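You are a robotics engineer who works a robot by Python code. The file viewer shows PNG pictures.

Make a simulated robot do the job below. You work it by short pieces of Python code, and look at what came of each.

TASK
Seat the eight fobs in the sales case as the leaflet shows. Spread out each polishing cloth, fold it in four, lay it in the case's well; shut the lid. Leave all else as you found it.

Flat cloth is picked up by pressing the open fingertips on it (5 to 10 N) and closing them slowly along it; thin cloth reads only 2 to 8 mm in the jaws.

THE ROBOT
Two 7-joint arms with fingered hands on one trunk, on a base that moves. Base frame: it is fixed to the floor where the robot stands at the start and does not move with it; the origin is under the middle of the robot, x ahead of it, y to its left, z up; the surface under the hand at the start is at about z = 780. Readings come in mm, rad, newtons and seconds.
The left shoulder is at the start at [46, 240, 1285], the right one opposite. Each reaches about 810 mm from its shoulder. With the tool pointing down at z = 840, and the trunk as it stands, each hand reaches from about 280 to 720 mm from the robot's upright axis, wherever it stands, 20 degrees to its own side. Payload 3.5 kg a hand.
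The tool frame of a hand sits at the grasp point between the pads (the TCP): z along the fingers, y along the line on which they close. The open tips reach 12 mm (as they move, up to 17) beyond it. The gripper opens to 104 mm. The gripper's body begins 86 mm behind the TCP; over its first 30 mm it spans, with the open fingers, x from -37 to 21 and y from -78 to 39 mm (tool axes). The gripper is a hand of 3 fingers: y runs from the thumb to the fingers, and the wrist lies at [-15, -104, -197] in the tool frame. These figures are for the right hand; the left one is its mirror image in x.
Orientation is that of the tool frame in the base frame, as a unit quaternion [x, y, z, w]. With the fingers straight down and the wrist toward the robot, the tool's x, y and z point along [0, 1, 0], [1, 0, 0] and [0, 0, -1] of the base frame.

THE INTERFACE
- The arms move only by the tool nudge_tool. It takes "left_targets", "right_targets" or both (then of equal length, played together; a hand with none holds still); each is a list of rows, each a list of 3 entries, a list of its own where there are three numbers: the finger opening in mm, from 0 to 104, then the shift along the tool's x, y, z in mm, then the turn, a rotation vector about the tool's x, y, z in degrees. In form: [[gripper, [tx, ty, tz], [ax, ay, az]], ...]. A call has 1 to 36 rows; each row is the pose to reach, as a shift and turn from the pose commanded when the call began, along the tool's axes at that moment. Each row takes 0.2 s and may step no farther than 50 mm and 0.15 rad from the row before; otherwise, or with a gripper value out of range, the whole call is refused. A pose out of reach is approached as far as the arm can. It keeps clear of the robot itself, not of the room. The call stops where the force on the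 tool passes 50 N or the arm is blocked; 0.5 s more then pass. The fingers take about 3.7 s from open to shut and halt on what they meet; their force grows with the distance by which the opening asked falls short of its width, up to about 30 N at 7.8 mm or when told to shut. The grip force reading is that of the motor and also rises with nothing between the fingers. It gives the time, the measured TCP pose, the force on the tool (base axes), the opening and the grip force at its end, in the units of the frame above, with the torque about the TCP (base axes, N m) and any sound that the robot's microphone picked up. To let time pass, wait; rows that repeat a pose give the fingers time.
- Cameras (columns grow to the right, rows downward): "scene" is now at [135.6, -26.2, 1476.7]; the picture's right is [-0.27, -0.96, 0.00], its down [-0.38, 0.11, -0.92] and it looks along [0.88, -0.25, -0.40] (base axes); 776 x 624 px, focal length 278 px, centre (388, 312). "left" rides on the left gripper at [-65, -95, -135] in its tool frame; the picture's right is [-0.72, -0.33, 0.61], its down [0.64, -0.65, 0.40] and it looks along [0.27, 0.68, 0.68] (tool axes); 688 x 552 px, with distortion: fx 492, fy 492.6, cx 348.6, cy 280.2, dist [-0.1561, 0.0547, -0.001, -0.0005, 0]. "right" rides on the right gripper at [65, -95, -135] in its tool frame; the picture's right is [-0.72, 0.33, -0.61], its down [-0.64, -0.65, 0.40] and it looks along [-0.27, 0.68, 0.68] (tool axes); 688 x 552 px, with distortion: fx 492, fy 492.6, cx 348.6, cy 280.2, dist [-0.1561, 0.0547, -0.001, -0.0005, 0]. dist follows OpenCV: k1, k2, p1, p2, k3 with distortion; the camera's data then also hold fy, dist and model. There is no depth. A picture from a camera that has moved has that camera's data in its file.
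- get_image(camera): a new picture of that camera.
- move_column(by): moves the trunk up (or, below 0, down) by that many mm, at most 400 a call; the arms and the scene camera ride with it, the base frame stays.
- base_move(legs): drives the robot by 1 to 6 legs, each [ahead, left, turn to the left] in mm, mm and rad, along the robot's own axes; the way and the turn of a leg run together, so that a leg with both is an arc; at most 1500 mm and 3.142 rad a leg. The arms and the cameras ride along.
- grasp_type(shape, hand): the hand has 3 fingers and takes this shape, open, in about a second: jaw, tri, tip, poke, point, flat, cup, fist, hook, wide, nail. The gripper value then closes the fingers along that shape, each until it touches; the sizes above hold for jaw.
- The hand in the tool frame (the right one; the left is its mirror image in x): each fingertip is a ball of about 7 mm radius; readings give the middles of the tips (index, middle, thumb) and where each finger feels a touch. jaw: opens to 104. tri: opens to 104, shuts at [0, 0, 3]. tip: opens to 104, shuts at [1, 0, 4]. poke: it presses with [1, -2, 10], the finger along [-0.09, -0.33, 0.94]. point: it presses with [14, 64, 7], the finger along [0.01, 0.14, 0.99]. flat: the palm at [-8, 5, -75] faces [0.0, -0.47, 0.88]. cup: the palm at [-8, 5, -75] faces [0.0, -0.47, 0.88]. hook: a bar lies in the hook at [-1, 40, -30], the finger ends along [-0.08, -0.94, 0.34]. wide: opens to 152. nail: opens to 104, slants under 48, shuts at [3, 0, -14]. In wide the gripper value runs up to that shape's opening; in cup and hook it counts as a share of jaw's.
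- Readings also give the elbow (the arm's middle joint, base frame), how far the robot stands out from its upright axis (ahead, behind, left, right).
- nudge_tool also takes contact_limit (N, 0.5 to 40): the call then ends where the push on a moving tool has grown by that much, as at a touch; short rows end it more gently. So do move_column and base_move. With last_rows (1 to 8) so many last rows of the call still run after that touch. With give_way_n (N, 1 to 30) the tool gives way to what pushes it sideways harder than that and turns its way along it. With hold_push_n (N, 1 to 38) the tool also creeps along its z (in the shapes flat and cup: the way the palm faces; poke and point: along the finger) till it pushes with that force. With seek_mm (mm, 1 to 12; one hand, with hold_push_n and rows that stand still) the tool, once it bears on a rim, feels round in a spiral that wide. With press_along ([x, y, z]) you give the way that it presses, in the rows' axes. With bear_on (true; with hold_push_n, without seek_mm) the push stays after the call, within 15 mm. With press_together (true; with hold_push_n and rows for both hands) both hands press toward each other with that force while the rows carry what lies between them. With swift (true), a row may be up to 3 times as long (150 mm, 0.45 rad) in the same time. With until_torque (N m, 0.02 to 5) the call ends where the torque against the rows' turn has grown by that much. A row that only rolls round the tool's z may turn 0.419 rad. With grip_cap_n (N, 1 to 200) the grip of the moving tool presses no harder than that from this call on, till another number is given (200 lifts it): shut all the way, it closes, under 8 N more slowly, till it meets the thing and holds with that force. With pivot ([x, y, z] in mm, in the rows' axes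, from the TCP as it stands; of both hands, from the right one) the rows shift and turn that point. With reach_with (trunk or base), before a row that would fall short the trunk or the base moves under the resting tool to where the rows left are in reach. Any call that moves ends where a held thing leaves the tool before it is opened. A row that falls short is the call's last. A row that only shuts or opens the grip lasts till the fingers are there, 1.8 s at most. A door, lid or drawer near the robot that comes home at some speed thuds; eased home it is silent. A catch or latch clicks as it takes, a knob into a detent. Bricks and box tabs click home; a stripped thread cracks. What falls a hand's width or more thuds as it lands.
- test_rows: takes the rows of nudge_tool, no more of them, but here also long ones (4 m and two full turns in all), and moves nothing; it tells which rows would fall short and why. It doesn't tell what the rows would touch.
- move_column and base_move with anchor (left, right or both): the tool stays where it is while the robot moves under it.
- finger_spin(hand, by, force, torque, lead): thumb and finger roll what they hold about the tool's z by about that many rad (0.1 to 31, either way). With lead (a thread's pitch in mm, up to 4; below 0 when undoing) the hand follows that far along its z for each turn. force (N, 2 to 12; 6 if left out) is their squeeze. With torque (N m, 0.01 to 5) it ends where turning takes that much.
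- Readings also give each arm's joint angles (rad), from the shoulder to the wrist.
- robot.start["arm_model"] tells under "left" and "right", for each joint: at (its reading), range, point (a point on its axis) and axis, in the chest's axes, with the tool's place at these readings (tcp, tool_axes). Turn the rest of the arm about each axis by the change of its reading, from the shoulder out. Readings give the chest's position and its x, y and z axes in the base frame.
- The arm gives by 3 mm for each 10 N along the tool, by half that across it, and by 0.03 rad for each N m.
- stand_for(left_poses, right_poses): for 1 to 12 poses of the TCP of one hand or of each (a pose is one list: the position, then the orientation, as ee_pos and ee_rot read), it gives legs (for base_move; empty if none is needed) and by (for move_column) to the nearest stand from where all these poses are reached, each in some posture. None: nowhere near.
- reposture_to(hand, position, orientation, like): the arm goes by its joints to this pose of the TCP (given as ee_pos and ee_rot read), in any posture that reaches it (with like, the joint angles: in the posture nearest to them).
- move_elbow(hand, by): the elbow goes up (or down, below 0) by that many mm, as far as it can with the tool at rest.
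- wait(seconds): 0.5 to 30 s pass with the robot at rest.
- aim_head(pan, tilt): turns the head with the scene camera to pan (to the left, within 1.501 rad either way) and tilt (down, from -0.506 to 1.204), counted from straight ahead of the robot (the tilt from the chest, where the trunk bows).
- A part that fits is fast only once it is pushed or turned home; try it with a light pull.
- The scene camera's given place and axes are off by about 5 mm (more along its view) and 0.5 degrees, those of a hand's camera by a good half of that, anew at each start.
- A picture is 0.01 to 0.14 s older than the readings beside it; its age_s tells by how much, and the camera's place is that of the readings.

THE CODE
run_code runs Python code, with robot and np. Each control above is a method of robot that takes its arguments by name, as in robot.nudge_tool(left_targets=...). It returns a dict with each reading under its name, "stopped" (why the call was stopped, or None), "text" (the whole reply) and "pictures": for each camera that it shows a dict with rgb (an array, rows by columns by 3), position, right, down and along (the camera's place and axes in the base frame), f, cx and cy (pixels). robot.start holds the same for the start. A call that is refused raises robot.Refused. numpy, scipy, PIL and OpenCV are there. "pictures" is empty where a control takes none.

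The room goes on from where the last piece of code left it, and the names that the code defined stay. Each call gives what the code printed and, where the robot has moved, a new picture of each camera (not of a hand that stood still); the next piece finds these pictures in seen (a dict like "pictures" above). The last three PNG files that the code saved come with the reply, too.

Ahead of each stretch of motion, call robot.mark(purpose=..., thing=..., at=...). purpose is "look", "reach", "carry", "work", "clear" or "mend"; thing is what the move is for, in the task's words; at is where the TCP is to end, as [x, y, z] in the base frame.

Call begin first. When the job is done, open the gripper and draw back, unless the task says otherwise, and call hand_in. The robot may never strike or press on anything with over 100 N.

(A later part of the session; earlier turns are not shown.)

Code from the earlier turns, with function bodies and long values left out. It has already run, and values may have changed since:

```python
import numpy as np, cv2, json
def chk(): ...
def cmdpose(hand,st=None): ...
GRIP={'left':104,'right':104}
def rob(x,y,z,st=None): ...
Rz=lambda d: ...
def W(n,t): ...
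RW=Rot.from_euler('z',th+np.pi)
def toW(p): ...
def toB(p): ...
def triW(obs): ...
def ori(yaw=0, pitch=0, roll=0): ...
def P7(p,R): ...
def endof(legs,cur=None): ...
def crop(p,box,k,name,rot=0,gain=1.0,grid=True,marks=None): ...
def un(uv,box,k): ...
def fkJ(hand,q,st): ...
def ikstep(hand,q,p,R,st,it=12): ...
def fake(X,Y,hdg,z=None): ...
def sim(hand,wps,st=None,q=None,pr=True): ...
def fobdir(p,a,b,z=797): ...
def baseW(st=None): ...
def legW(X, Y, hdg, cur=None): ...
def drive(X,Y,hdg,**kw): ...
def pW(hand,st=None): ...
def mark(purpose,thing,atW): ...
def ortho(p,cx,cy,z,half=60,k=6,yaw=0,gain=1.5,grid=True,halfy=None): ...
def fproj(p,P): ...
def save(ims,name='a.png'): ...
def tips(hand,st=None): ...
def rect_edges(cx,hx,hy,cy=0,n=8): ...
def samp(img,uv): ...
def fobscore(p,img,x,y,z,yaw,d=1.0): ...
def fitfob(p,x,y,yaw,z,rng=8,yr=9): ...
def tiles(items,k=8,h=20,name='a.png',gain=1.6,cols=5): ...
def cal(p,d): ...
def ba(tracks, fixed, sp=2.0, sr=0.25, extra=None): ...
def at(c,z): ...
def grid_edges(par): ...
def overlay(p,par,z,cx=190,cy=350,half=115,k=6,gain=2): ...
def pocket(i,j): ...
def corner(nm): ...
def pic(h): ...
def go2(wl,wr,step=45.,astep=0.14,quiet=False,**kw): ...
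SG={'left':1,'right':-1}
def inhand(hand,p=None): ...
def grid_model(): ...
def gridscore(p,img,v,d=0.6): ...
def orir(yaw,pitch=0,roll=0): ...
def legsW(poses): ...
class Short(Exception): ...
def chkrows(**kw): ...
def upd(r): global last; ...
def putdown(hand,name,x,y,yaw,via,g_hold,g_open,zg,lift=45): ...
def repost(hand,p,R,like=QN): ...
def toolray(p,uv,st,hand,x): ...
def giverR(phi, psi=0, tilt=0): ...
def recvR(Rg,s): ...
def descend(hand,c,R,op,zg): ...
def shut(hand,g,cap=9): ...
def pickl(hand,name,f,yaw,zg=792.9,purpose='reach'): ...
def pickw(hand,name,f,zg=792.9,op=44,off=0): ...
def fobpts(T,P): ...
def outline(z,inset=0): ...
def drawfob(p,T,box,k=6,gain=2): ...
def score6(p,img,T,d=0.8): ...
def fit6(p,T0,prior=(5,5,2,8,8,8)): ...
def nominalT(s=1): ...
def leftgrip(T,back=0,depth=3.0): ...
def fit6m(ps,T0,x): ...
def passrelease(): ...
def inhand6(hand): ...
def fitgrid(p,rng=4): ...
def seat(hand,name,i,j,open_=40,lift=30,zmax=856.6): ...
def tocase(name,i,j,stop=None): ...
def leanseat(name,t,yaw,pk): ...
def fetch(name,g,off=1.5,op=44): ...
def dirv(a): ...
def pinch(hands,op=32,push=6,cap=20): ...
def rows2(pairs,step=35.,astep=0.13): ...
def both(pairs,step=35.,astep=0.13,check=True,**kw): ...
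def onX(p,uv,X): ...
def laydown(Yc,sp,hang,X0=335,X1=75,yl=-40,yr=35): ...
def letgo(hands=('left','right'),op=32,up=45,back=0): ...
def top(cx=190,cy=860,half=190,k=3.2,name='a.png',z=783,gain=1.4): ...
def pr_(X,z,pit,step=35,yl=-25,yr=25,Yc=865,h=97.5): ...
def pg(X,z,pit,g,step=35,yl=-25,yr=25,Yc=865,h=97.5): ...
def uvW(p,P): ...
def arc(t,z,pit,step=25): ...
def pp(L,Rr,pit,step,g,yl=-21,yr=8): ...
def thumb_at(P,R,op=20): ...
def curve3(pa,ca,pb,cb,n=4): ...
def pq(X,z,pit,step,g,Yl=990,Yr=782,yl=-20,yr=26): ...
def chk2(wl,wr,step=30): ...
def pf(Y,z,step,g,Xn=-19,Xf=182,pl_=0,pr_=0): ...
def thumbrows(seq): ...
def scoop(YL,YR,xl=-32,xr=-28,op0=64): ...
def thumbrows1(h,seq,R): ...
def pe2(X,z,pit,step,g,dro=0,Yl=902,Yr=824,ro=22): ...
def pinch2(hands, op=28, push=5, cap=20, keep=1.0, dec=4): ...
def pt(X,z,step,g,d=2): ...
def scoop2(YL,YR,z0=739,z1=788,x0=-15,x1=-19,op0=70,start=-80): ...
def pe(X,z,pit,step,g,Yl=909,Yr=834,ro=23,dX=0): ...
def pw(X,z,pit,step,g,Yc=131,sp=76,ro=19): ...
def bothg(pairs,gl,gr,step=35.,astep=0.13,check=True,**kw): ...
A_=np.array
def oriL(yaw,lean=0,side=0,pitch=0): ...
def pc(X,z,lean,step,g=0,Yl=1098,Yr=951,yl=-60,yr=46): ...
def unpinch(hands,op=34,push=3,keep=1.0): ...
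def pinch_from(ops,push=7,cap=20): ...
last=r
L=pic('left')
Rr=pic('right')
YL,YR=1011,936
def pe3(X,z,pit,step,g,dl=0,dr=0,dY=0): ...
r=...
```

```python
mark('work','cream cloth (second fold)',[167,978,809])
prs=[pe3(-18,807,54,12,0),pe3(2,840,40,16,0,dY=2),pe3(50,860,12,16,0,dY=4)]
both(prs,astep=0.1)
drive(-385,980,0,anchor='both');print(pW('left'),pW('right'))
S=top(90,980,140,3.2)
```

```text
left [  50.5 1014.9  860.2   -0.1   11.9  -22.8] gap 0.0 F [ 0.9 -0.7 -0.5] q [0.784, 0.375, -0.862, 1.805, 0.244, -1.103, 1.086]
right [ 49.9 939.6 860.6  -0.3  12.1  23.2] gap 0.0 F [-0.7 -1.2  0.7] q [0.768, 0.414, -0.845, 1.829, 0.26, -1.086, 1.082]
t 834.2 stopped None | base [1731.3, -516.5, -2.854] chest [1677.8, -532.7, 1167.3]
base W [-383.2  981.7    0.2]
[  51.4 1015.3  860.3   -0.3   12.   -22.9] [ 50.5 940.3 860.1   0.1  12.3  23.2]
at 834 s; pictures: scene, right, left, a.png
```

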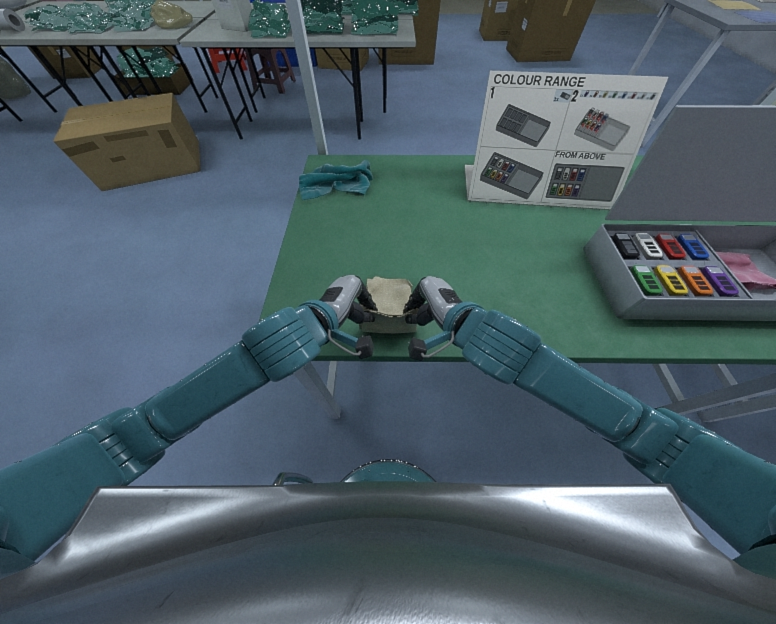

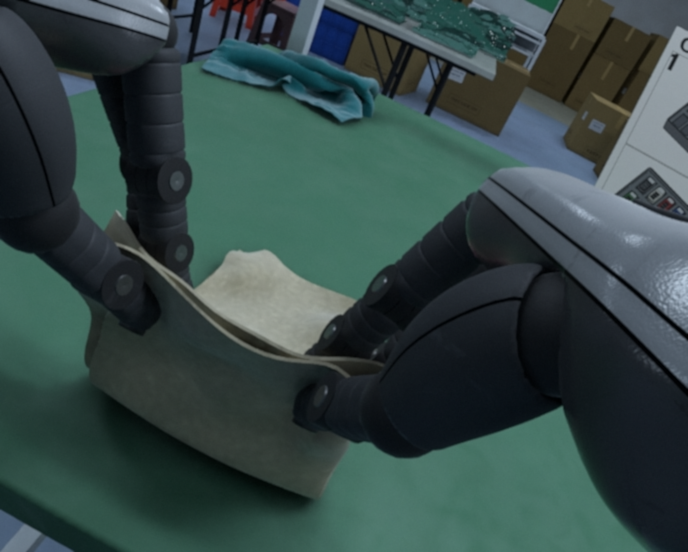

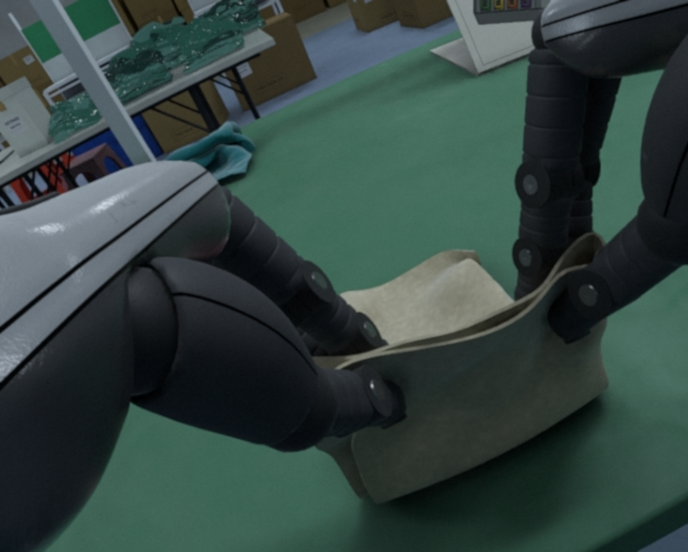

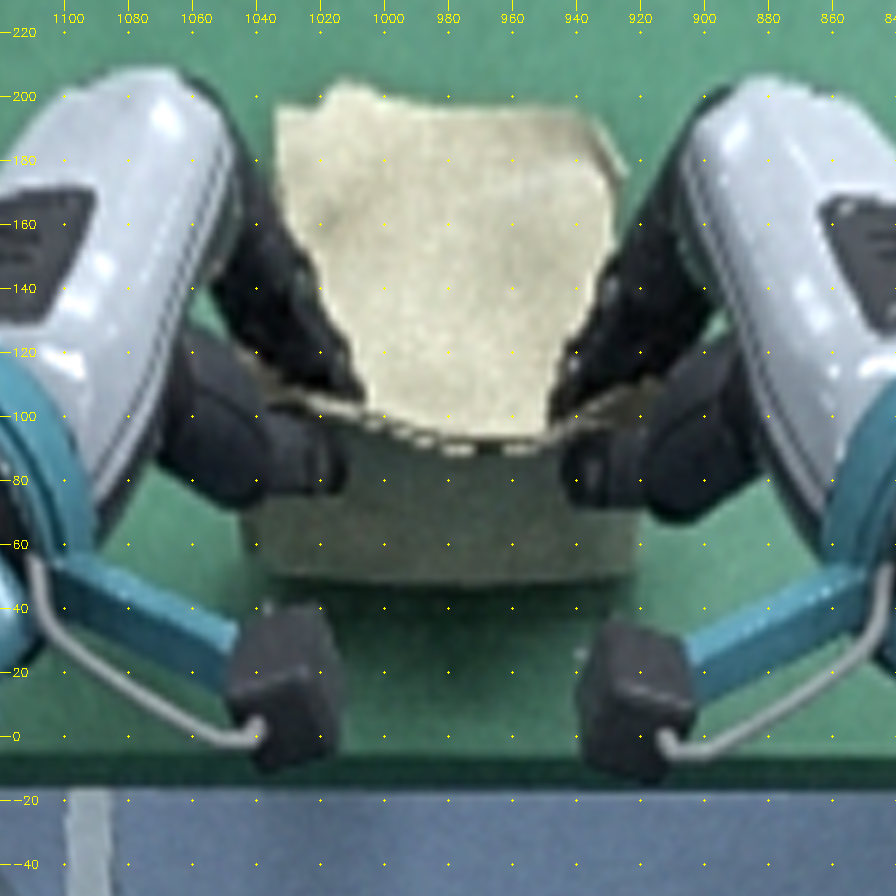

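```python
prs=[pe3(90,852,-8,16,0,dY=5),pe3(124,829,-22,14,0,dY=6),pe3(168,809,-25,12,0,dY=6)]
both(prs,astep=0.1)
S=top(120,980,120,3.8)
```

```text
left [ 167.7 1016.8  809.3    0.1  -24.9  -23.1] gap 0.0 F [0.4 0.3 1.1] q [0.944, 0.19, -0.74, 1.319, 0.74, -1.428, 0.869]
right [167.6 941.8 808.8   0.1 -25.1  23.1] gap 0.0 F [-0.3 -0.7  1.4] q [0.946, 0.229, -0.754, 1.34, 0.768, -1.421, 0.881]
at 837 s; pictures: scene, right, left, a.png
```

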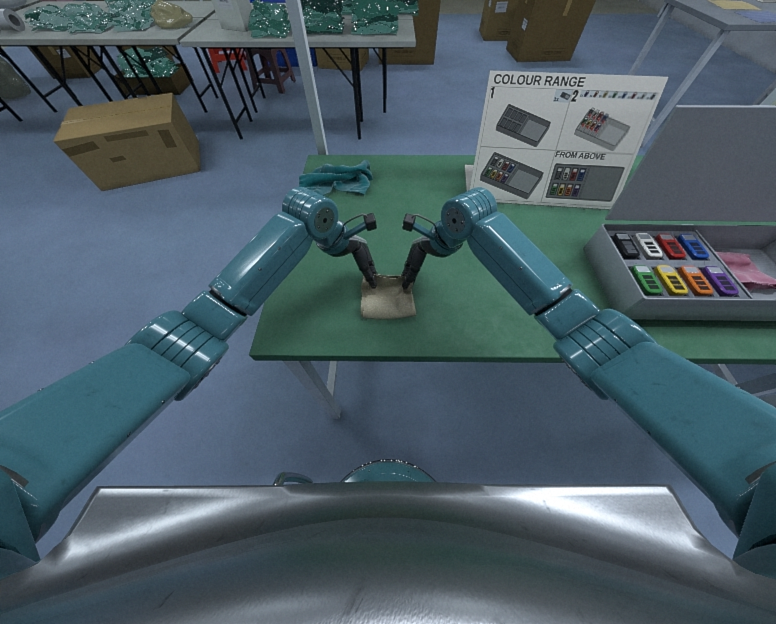

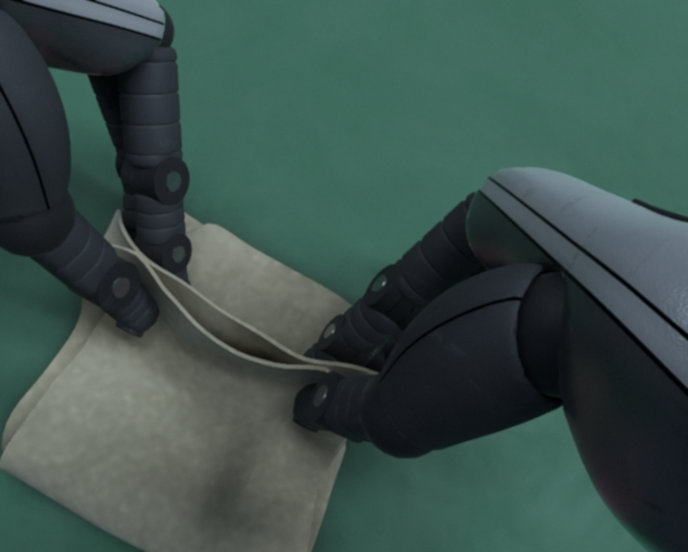

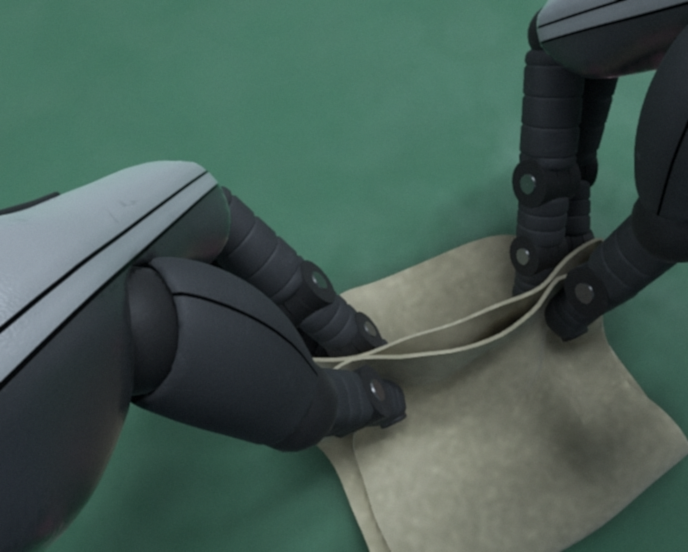

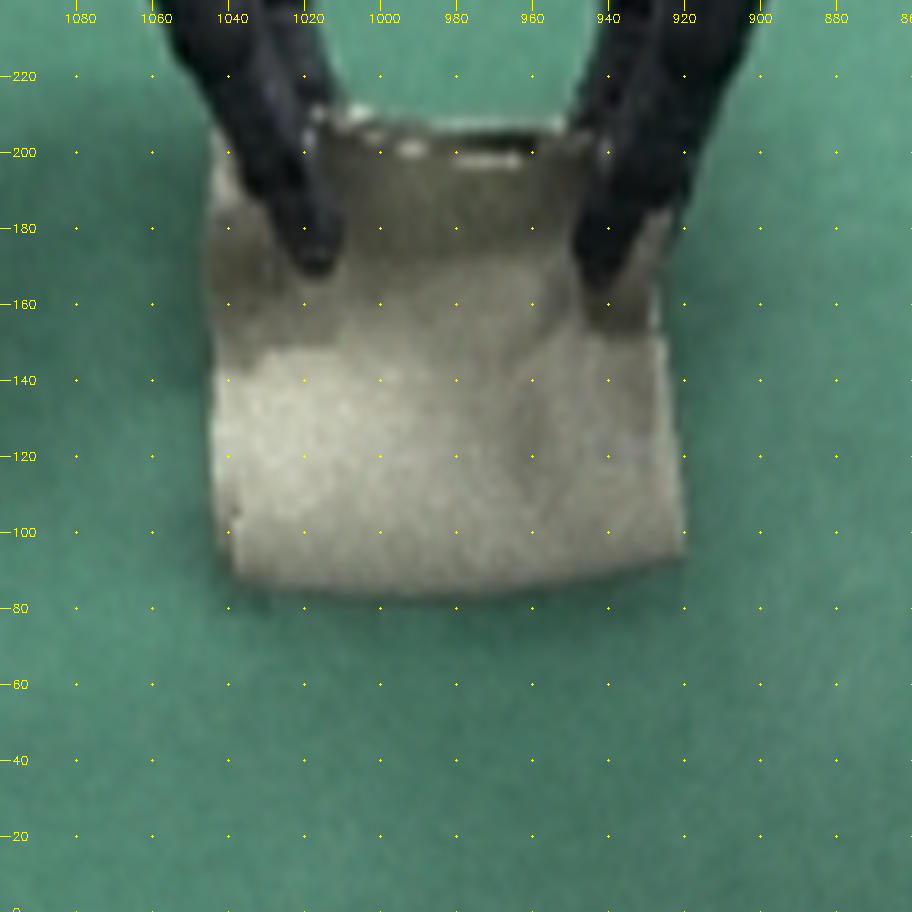

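```python
mark('clear','cream cloth',[190,980,845])
prs=[pe3(168,809,-25,12,16,dY=6),pe3(170,808,-25,12,16,dY=6),pe3(218,806,-22,10,16,dY=6),pe3(220,835,-16,15,20,dY=6),pe3(175,850,-3,20,24,dY=6)]
both(prs,astep=0.1)
S=top(120,980,120,3.8)
```

```text
left [ 175.5 1017.2  849.2    0.1   -3.2  -22.7] gap 24.5 F [ 1.3 -0.2  0.1] q [0.843, 0.307, -0.785, 1.693, 0.487, -1.293, 0.99]
right [175.8 942.  849.7   0.1  -3.   23. ] gap 24.8 F [ 0.1 -0.5  0.7] q [0.845, 0.353, -0.796, 1.716, 0.508, -1.276, 1.009]
at 840 s; pictures: scene, right, left, a.png
```

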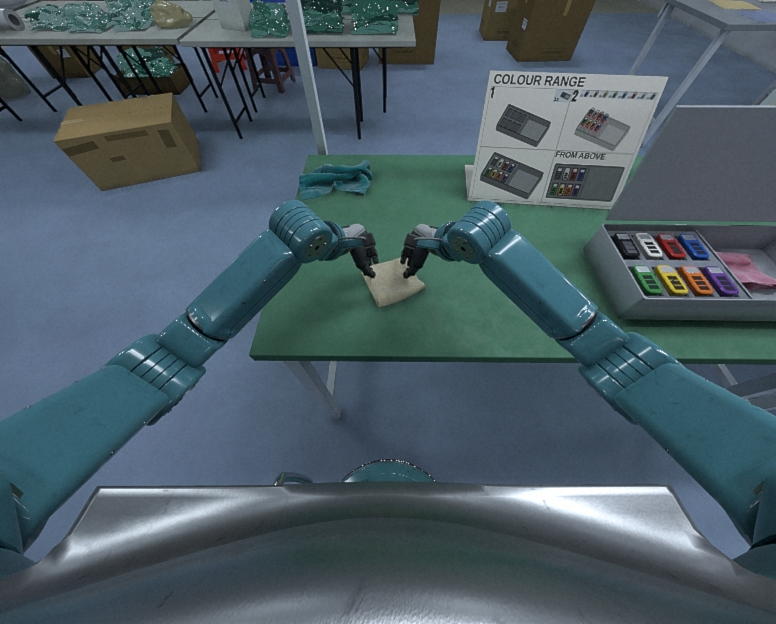

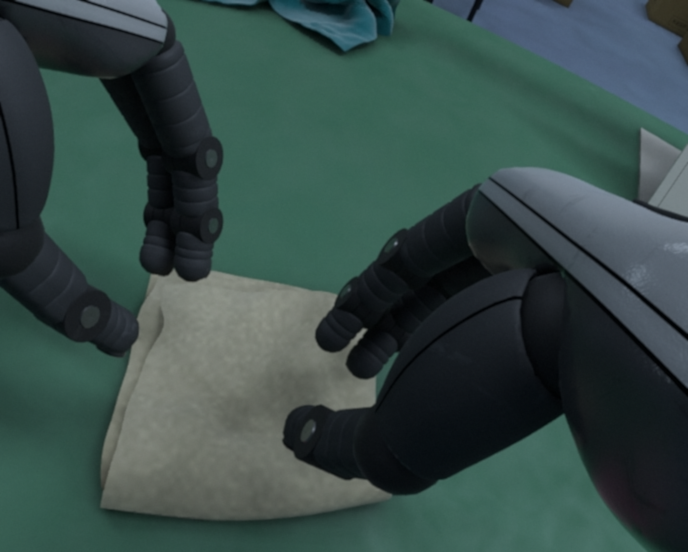

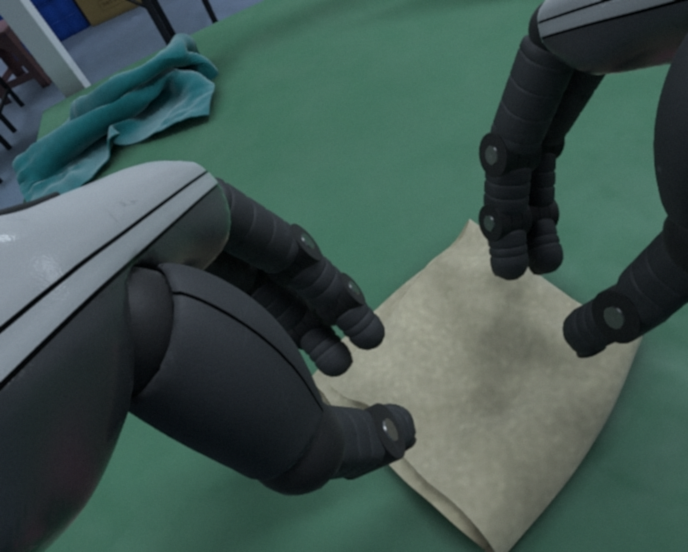

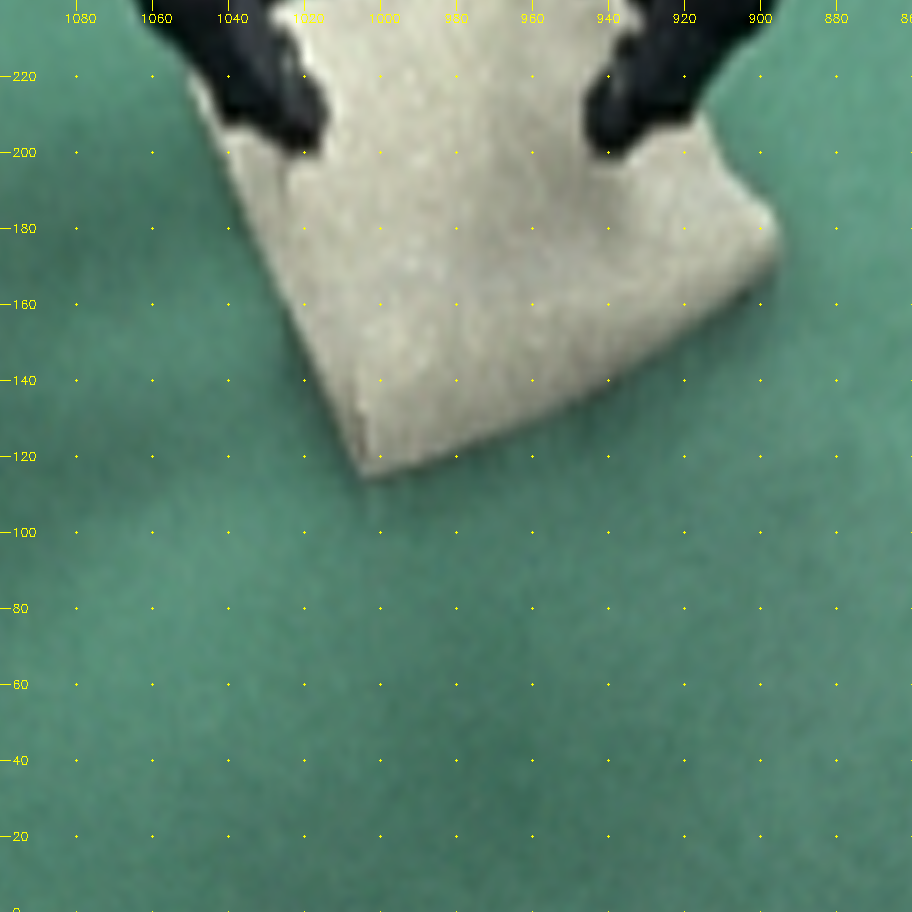

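```python
def pd(c,yaw,z,step,g,sp=74,ro=21,pit=0):
    d=A_([-np.sin(np.radians(yaw)),np.cos(np.radians(yaw))])*sp/2
    return (A_([c[0]+d[0],c[1]+d[1],z]),ori(yaw,pit,-ro),A_([c[0]-d[0],c[1]-d[1],z]),ori(yaw,pit,ro),step,g)
mark('reach','folded cream cloth',[203,981,803])
both([pd((203,981),22,828,18,26),pd((203,981),26,806,8,26)])
L=pic('left');Rr=pic('right');S=top(160,980,120,3.8)
```

```text
left [ 186.6 1013.7  806.6   26.    -0.   -21.3] gap 26.2 F [ 0.5 -1.2  0.2] q [0.749, 0.154, -0.853, 1.613, -0.009, -1.403, 1.44]
right [218.9 947.7 805.8  26.   -0.1  20.9] gap 26.6 F [ 0.2 -0.8  1.3] q [0.986, 0.286, -0.845, 1.222, 0.962, -0.974, 0.241]
at 842 s; pictures: scene, right, left, a.png
```

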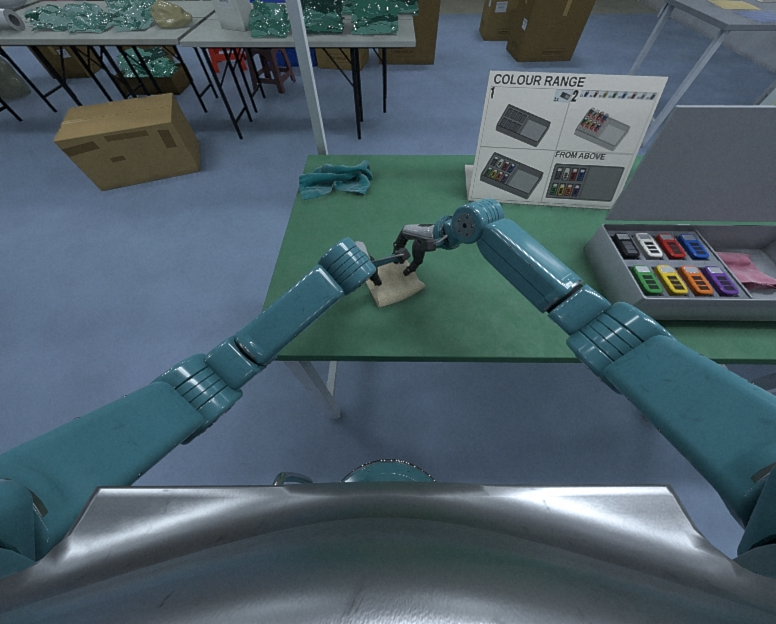

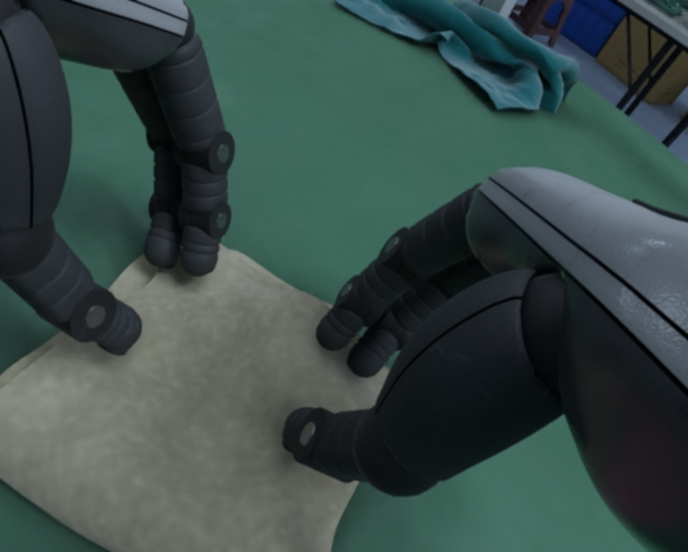

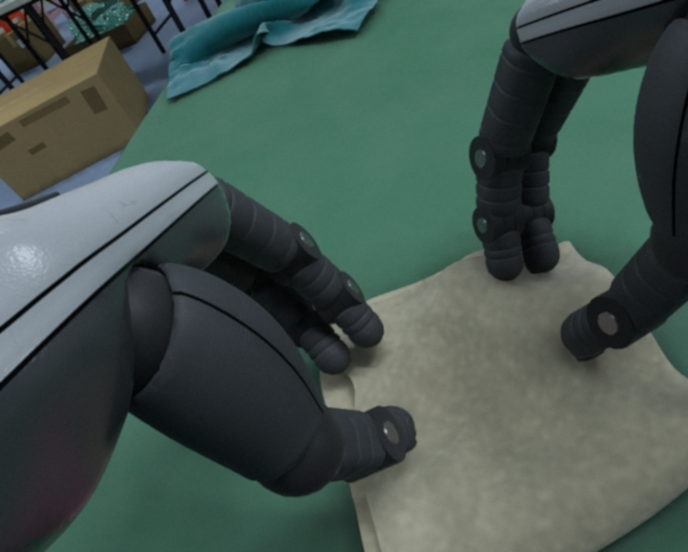

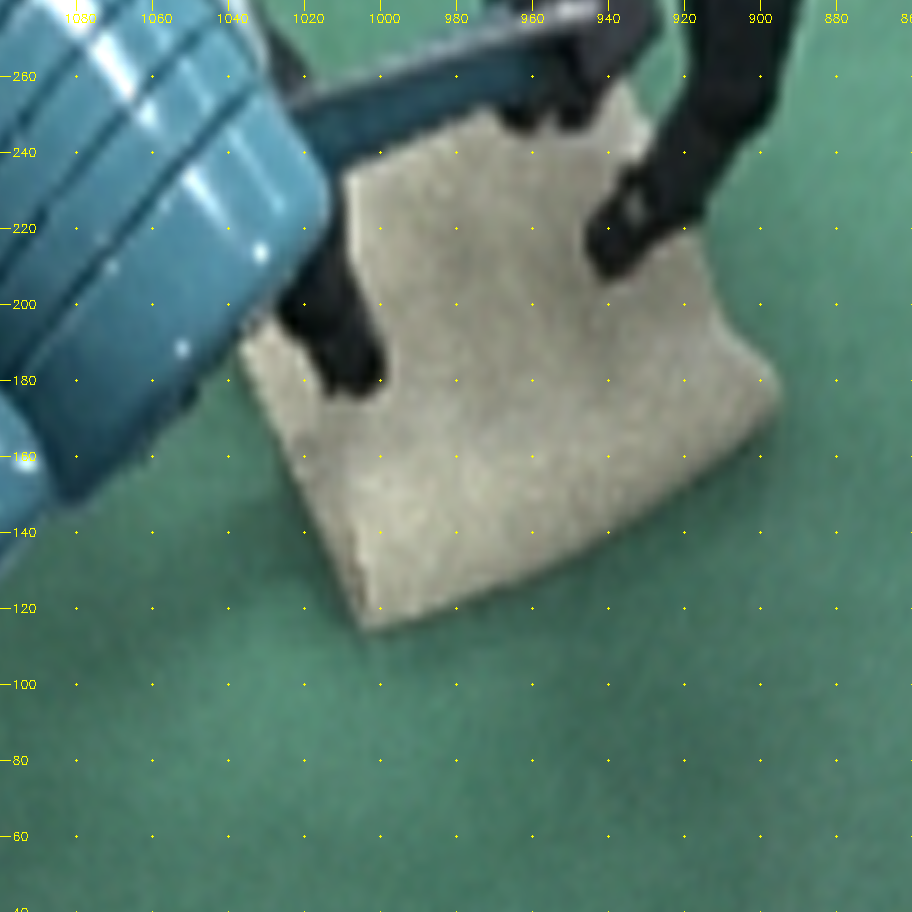

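```python
mark('carry','folded cream cloth',[33,980,803])
s0=pd((203,981),26,806,8,26)
r=rows2([s0,s0,s0,pd((150,980),10,806,10,26),pd((85,980),0,806,12,26)],astep=0.06)
print(len(r['left']),chkrows(left_targets=r['left'],right_targets=r['right']))
upd(robot.nudge_tool(left_targets=r['left'],right_targets=r['right'],hold_push_n=2.0))
for h in SG: print(h,pW(h),RW.inv().apply(last[h+'_wrist_force']))
S=top(80,980,120,3.8)
```

```text
16 ['every row is in reach']
left [  87.1 1014.5  799.1    0.     0.2  -20.9] [ 2.  -0.4  3.5]
right [ 84.9 942.9 807.1   0.    0.2  21.2] [-0.1 -0.7  1.6]
at 845 s; pictures: scene, right, left, a.png
```

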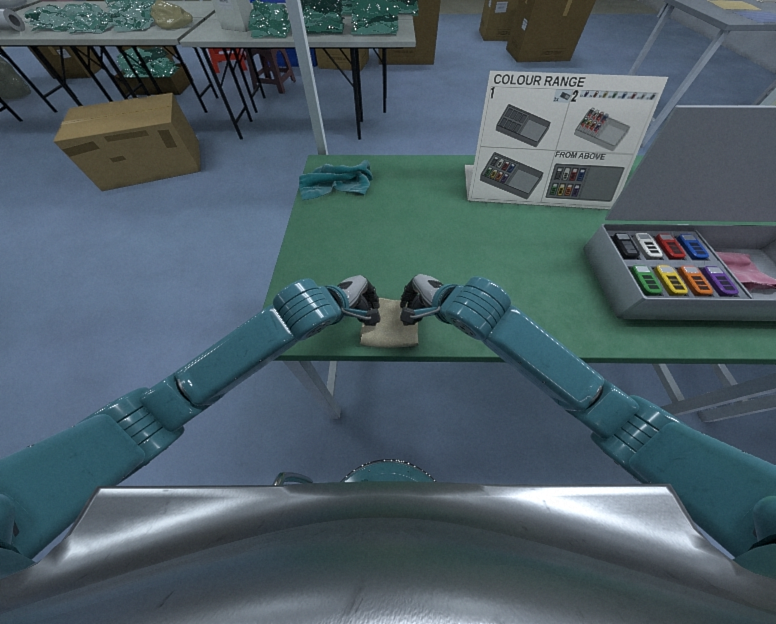

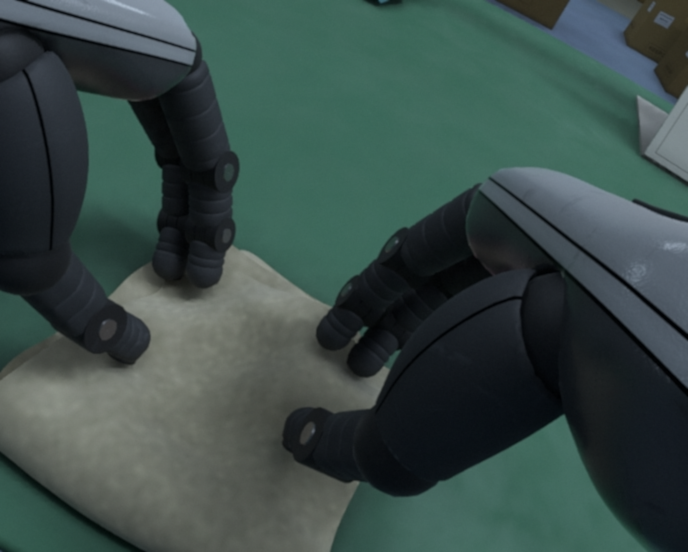

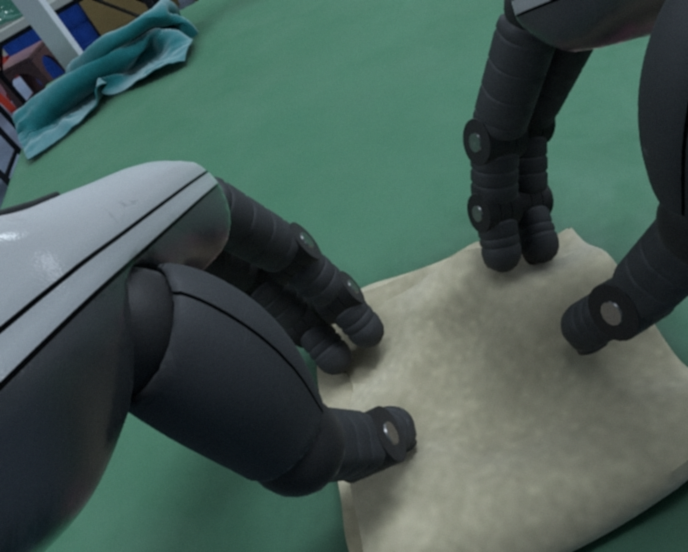

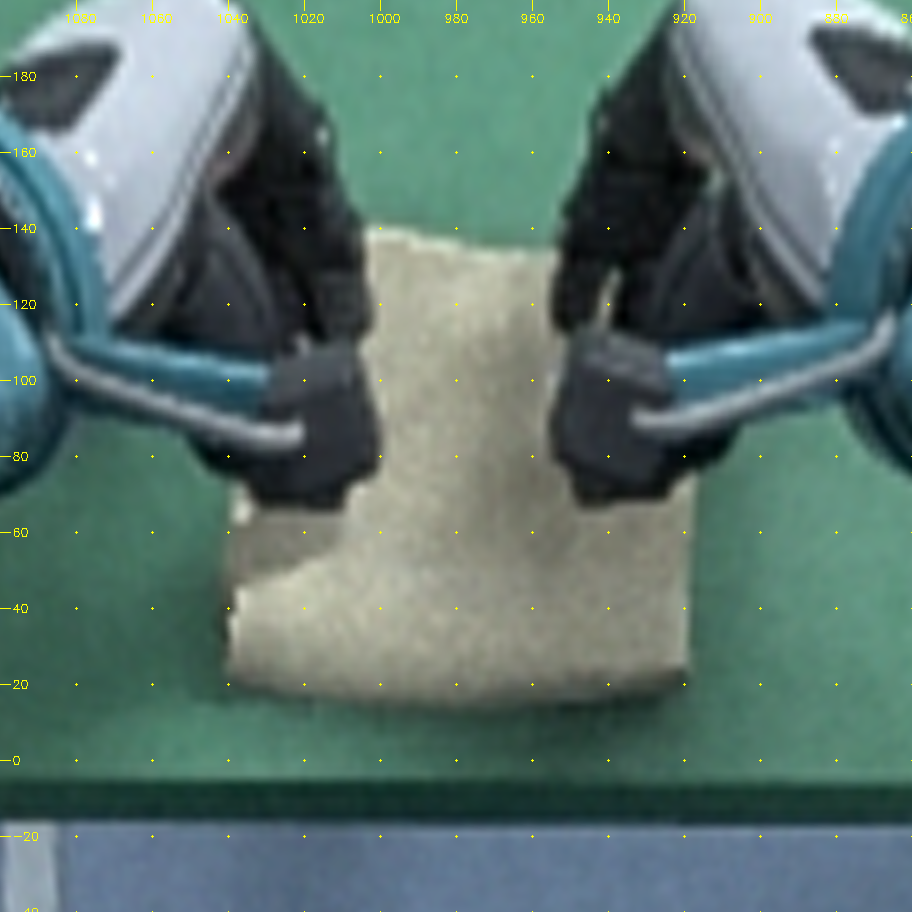

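```python
pl,pr=pW('left')[:3],pW('right')[:3]
d=A_([-46,0,0.])
both([(pl+d,None,pr+d,None,10,26)])
mark('clear','folded cream cloth',[35,980,860])
both([(pl+d+[0,0,22],None,pr+d+[0,0,22],None,10,26),pe(42,862,16,22,50,1017,943)])
drive(-516,980,0)
S=top(20,980,120,3.8)
```

```text
left [  39.9 1014.7  799.    -0.2    0.1  -21. ] gap 26.9 F [ 2.  -1.   2.2] q [0.499, 0.449, -0.927, 2.133, 0.14, -1.332, 1.201]
right [ 39.6 943.6 806.9   0.1   0.1  21.2] gap 26.6 F [-0.1 -0.7  1.1] q [0.445, 0.44, -0.848, 2.171, 0.147, -1.356, 1.143]
left [  41.8 1016.9  860.5   -0.3   15.9  -22.7] gap 49.0 F [ 0.1 -1.8  0.1] q [0.464, 0.504, -0.962, 2.325, -0.112, -1.288, 1.237]
right [ 41.6 942.8 862.4  -0.3  15.8  22.7] gap 49.0 F [-1.  -1.5  1.1] q [0.4, 0.489, -0.892, 2.346, -0.12, -1.292, 1.187]
t 850.1 stopped None | base [1863.1, -476.2, -2.853] chest [1803.2, -493.8, 1167.1]
base W [-521.1  980.     0.2]
at 850 s; pictures: scene, right, left, a.png
```

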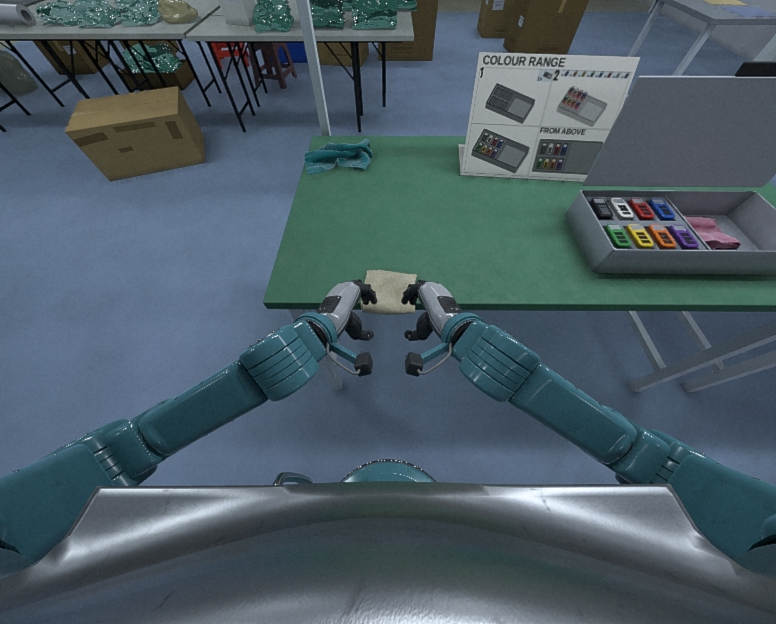

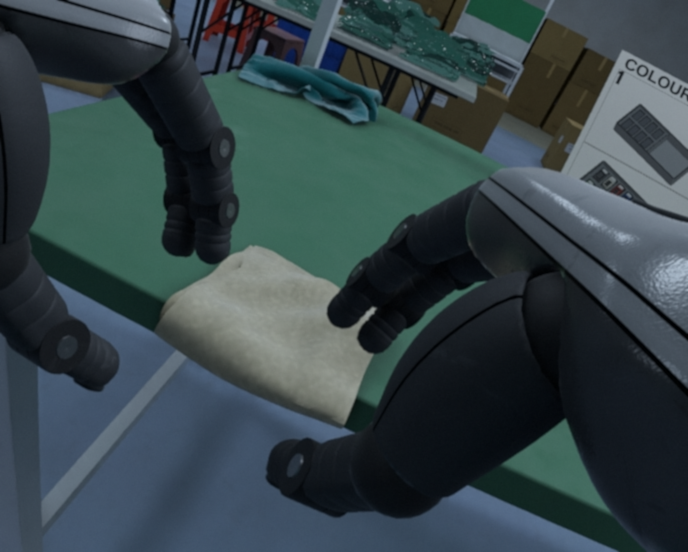

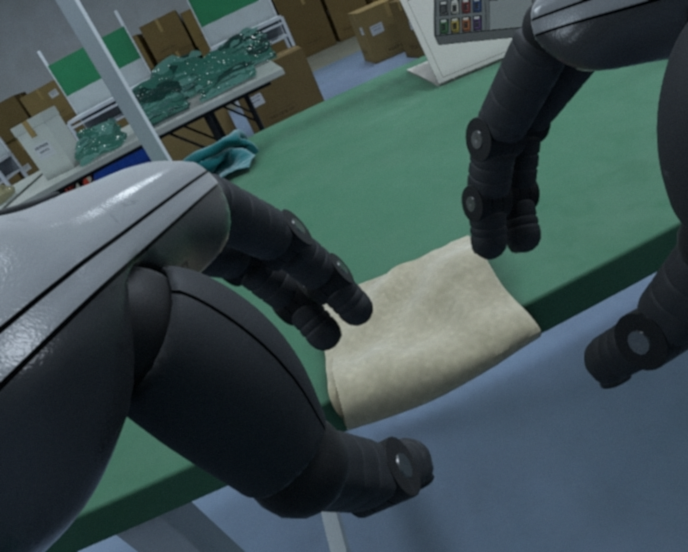

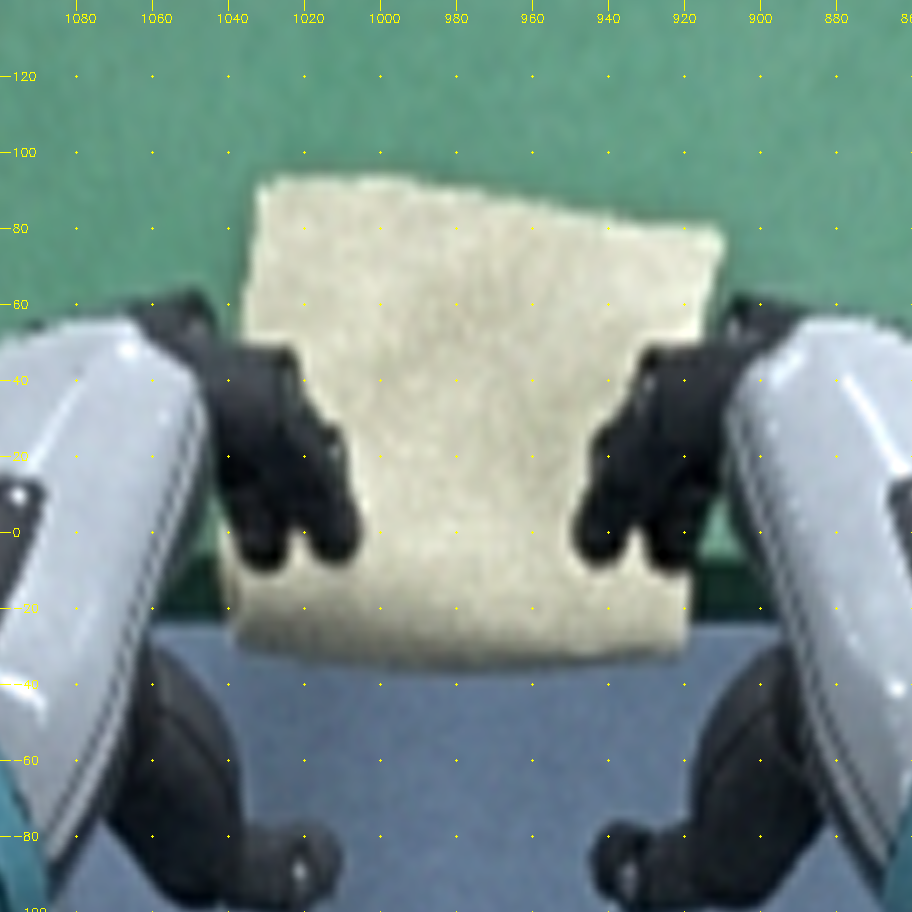

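```python
mark('reach','folded cream cloth',[-17,979,796])
both([pe(-85,830,38,22,66,1016,942),pe(-76,790,56,22,70,1016,942)],astep=0.1)
L=pic('left');Rr=pic('right')
print(triW([(L,(0,0)),(Rr,(0,0))]) if False else '')
crop(L,(250,200,620,500),2,'a.png',gain=1.8);crop(Rr,(70,200,440,500),2,'b.png',gain=1.8)
```

```text
left [ -76.2 1016.   789.4   -0.2   56.1  -22.7] gap 67.9 F [ 0.2 -1.2  0.6] q [0.162, 0.457, -1.028, 1.768, -1.682, -0.757, 2.175]
right [-76.  941.9 789.5   0.   56.2  23. ] gap 67.2 F [-1.  -1.8  1.1] q [0.098, 0.433, -0.939, 1.773, -1.751, -0.695, 2.203]
at 852 s; pictures: scene, right, left, a.png, b.png
```

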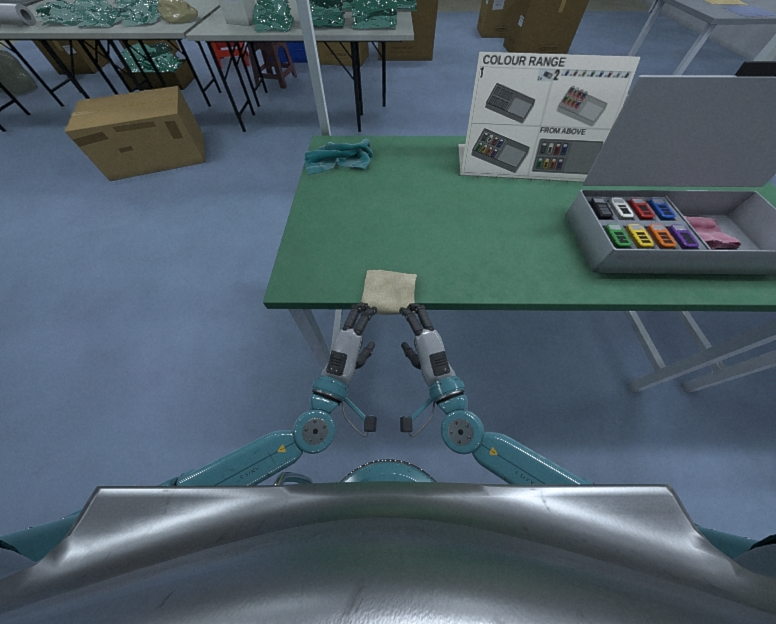

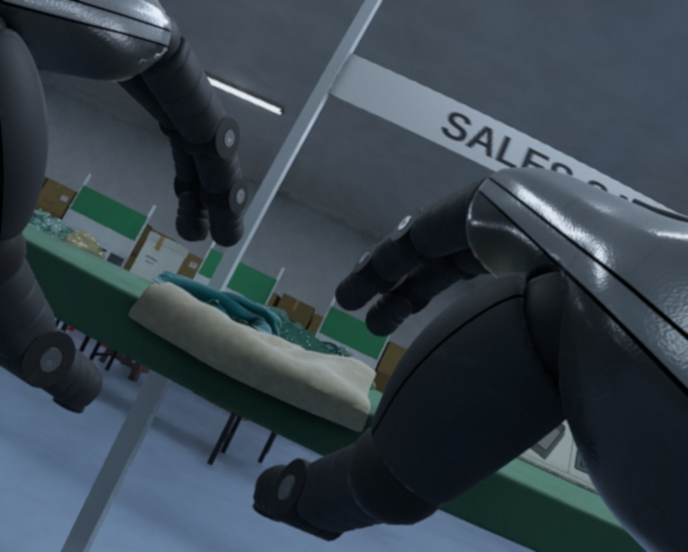

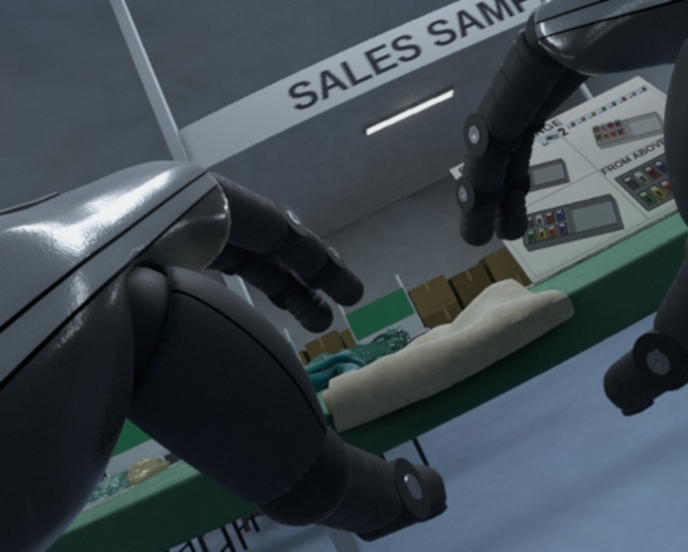

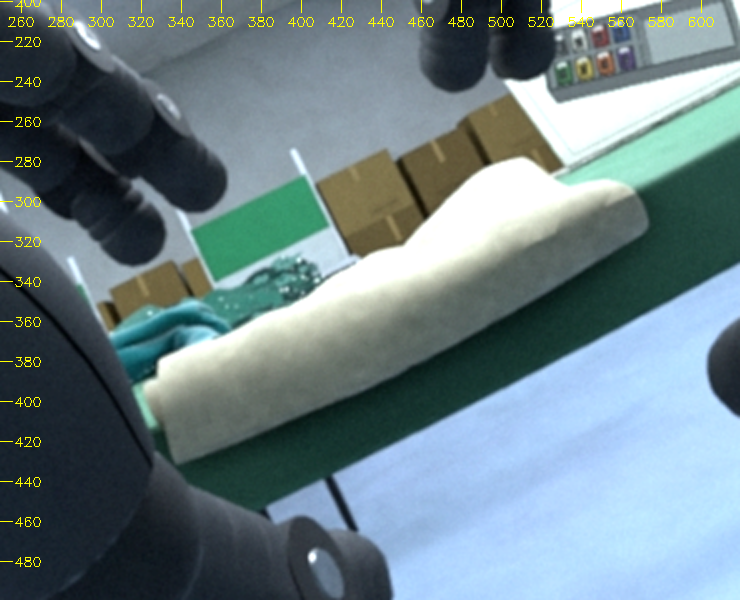

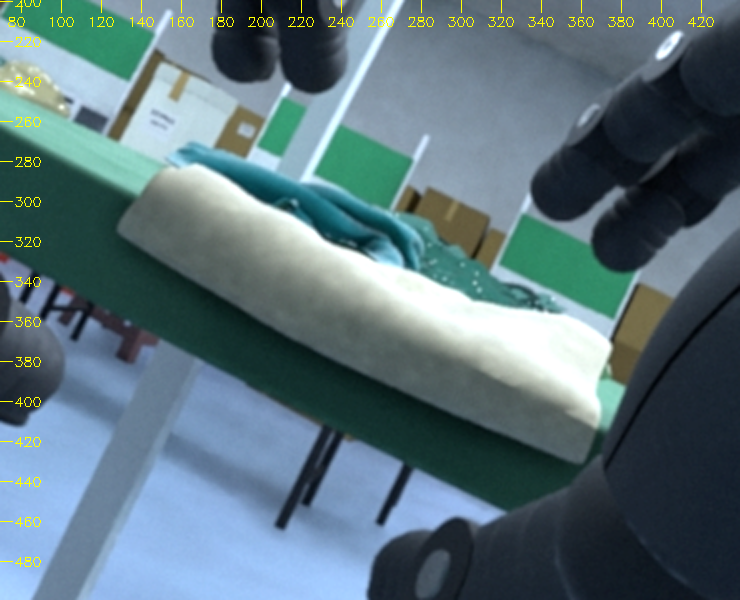

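```python
print(triW([(L,(340,431)),(Rr,(129,316))]),triW([(L,(572,313)),(Rr,(362,430))]))
r=scoop2(1014,944,z0=742,x0=-16,x1=-17.5,start=-78)
print(len(r['left']),chkrows(left_targets=r['left'],right_targets=r['right']))
upd(robot.nudge_tool(left_targets=r['left'],right_targets=r['right'],grip_cap_n=20));GRIP['left']=GRIP['right']=0
for h in SG: print(h,pW(h),last[h+'_finger_gap'],last[h+'_grasp_force'],last[h+'_wrist_force'])
L=pic('left');Rr=pic('right');S=top(20,980,120,3.6,name='c.png')
crop(L,(250,200,620,500),2,'a.png',gain=1.8);crop(Rr,(70,200,440,500),2,'b.png',gain=1.8)
```

```text
(array([ -21.9, 1039.5,  770.8]), [0.7, 0.7]) (array([-14.9, 915.7, 771.1]), [0.8, 0.8])
21 ['every row is in reach']
left [ -15.1 1015.   797.1    0.4   56.1  -23.3] 0.0 19.7 [-1.3, 0.7, 1.5]
right [-15.6 942.7 795.9   0.1  55.6  22.9] 0.0 19.8 [0.4, 1.3, 1.1]
at 857 s; pictures: scene, right, left, c.png, a.png, b.png
```

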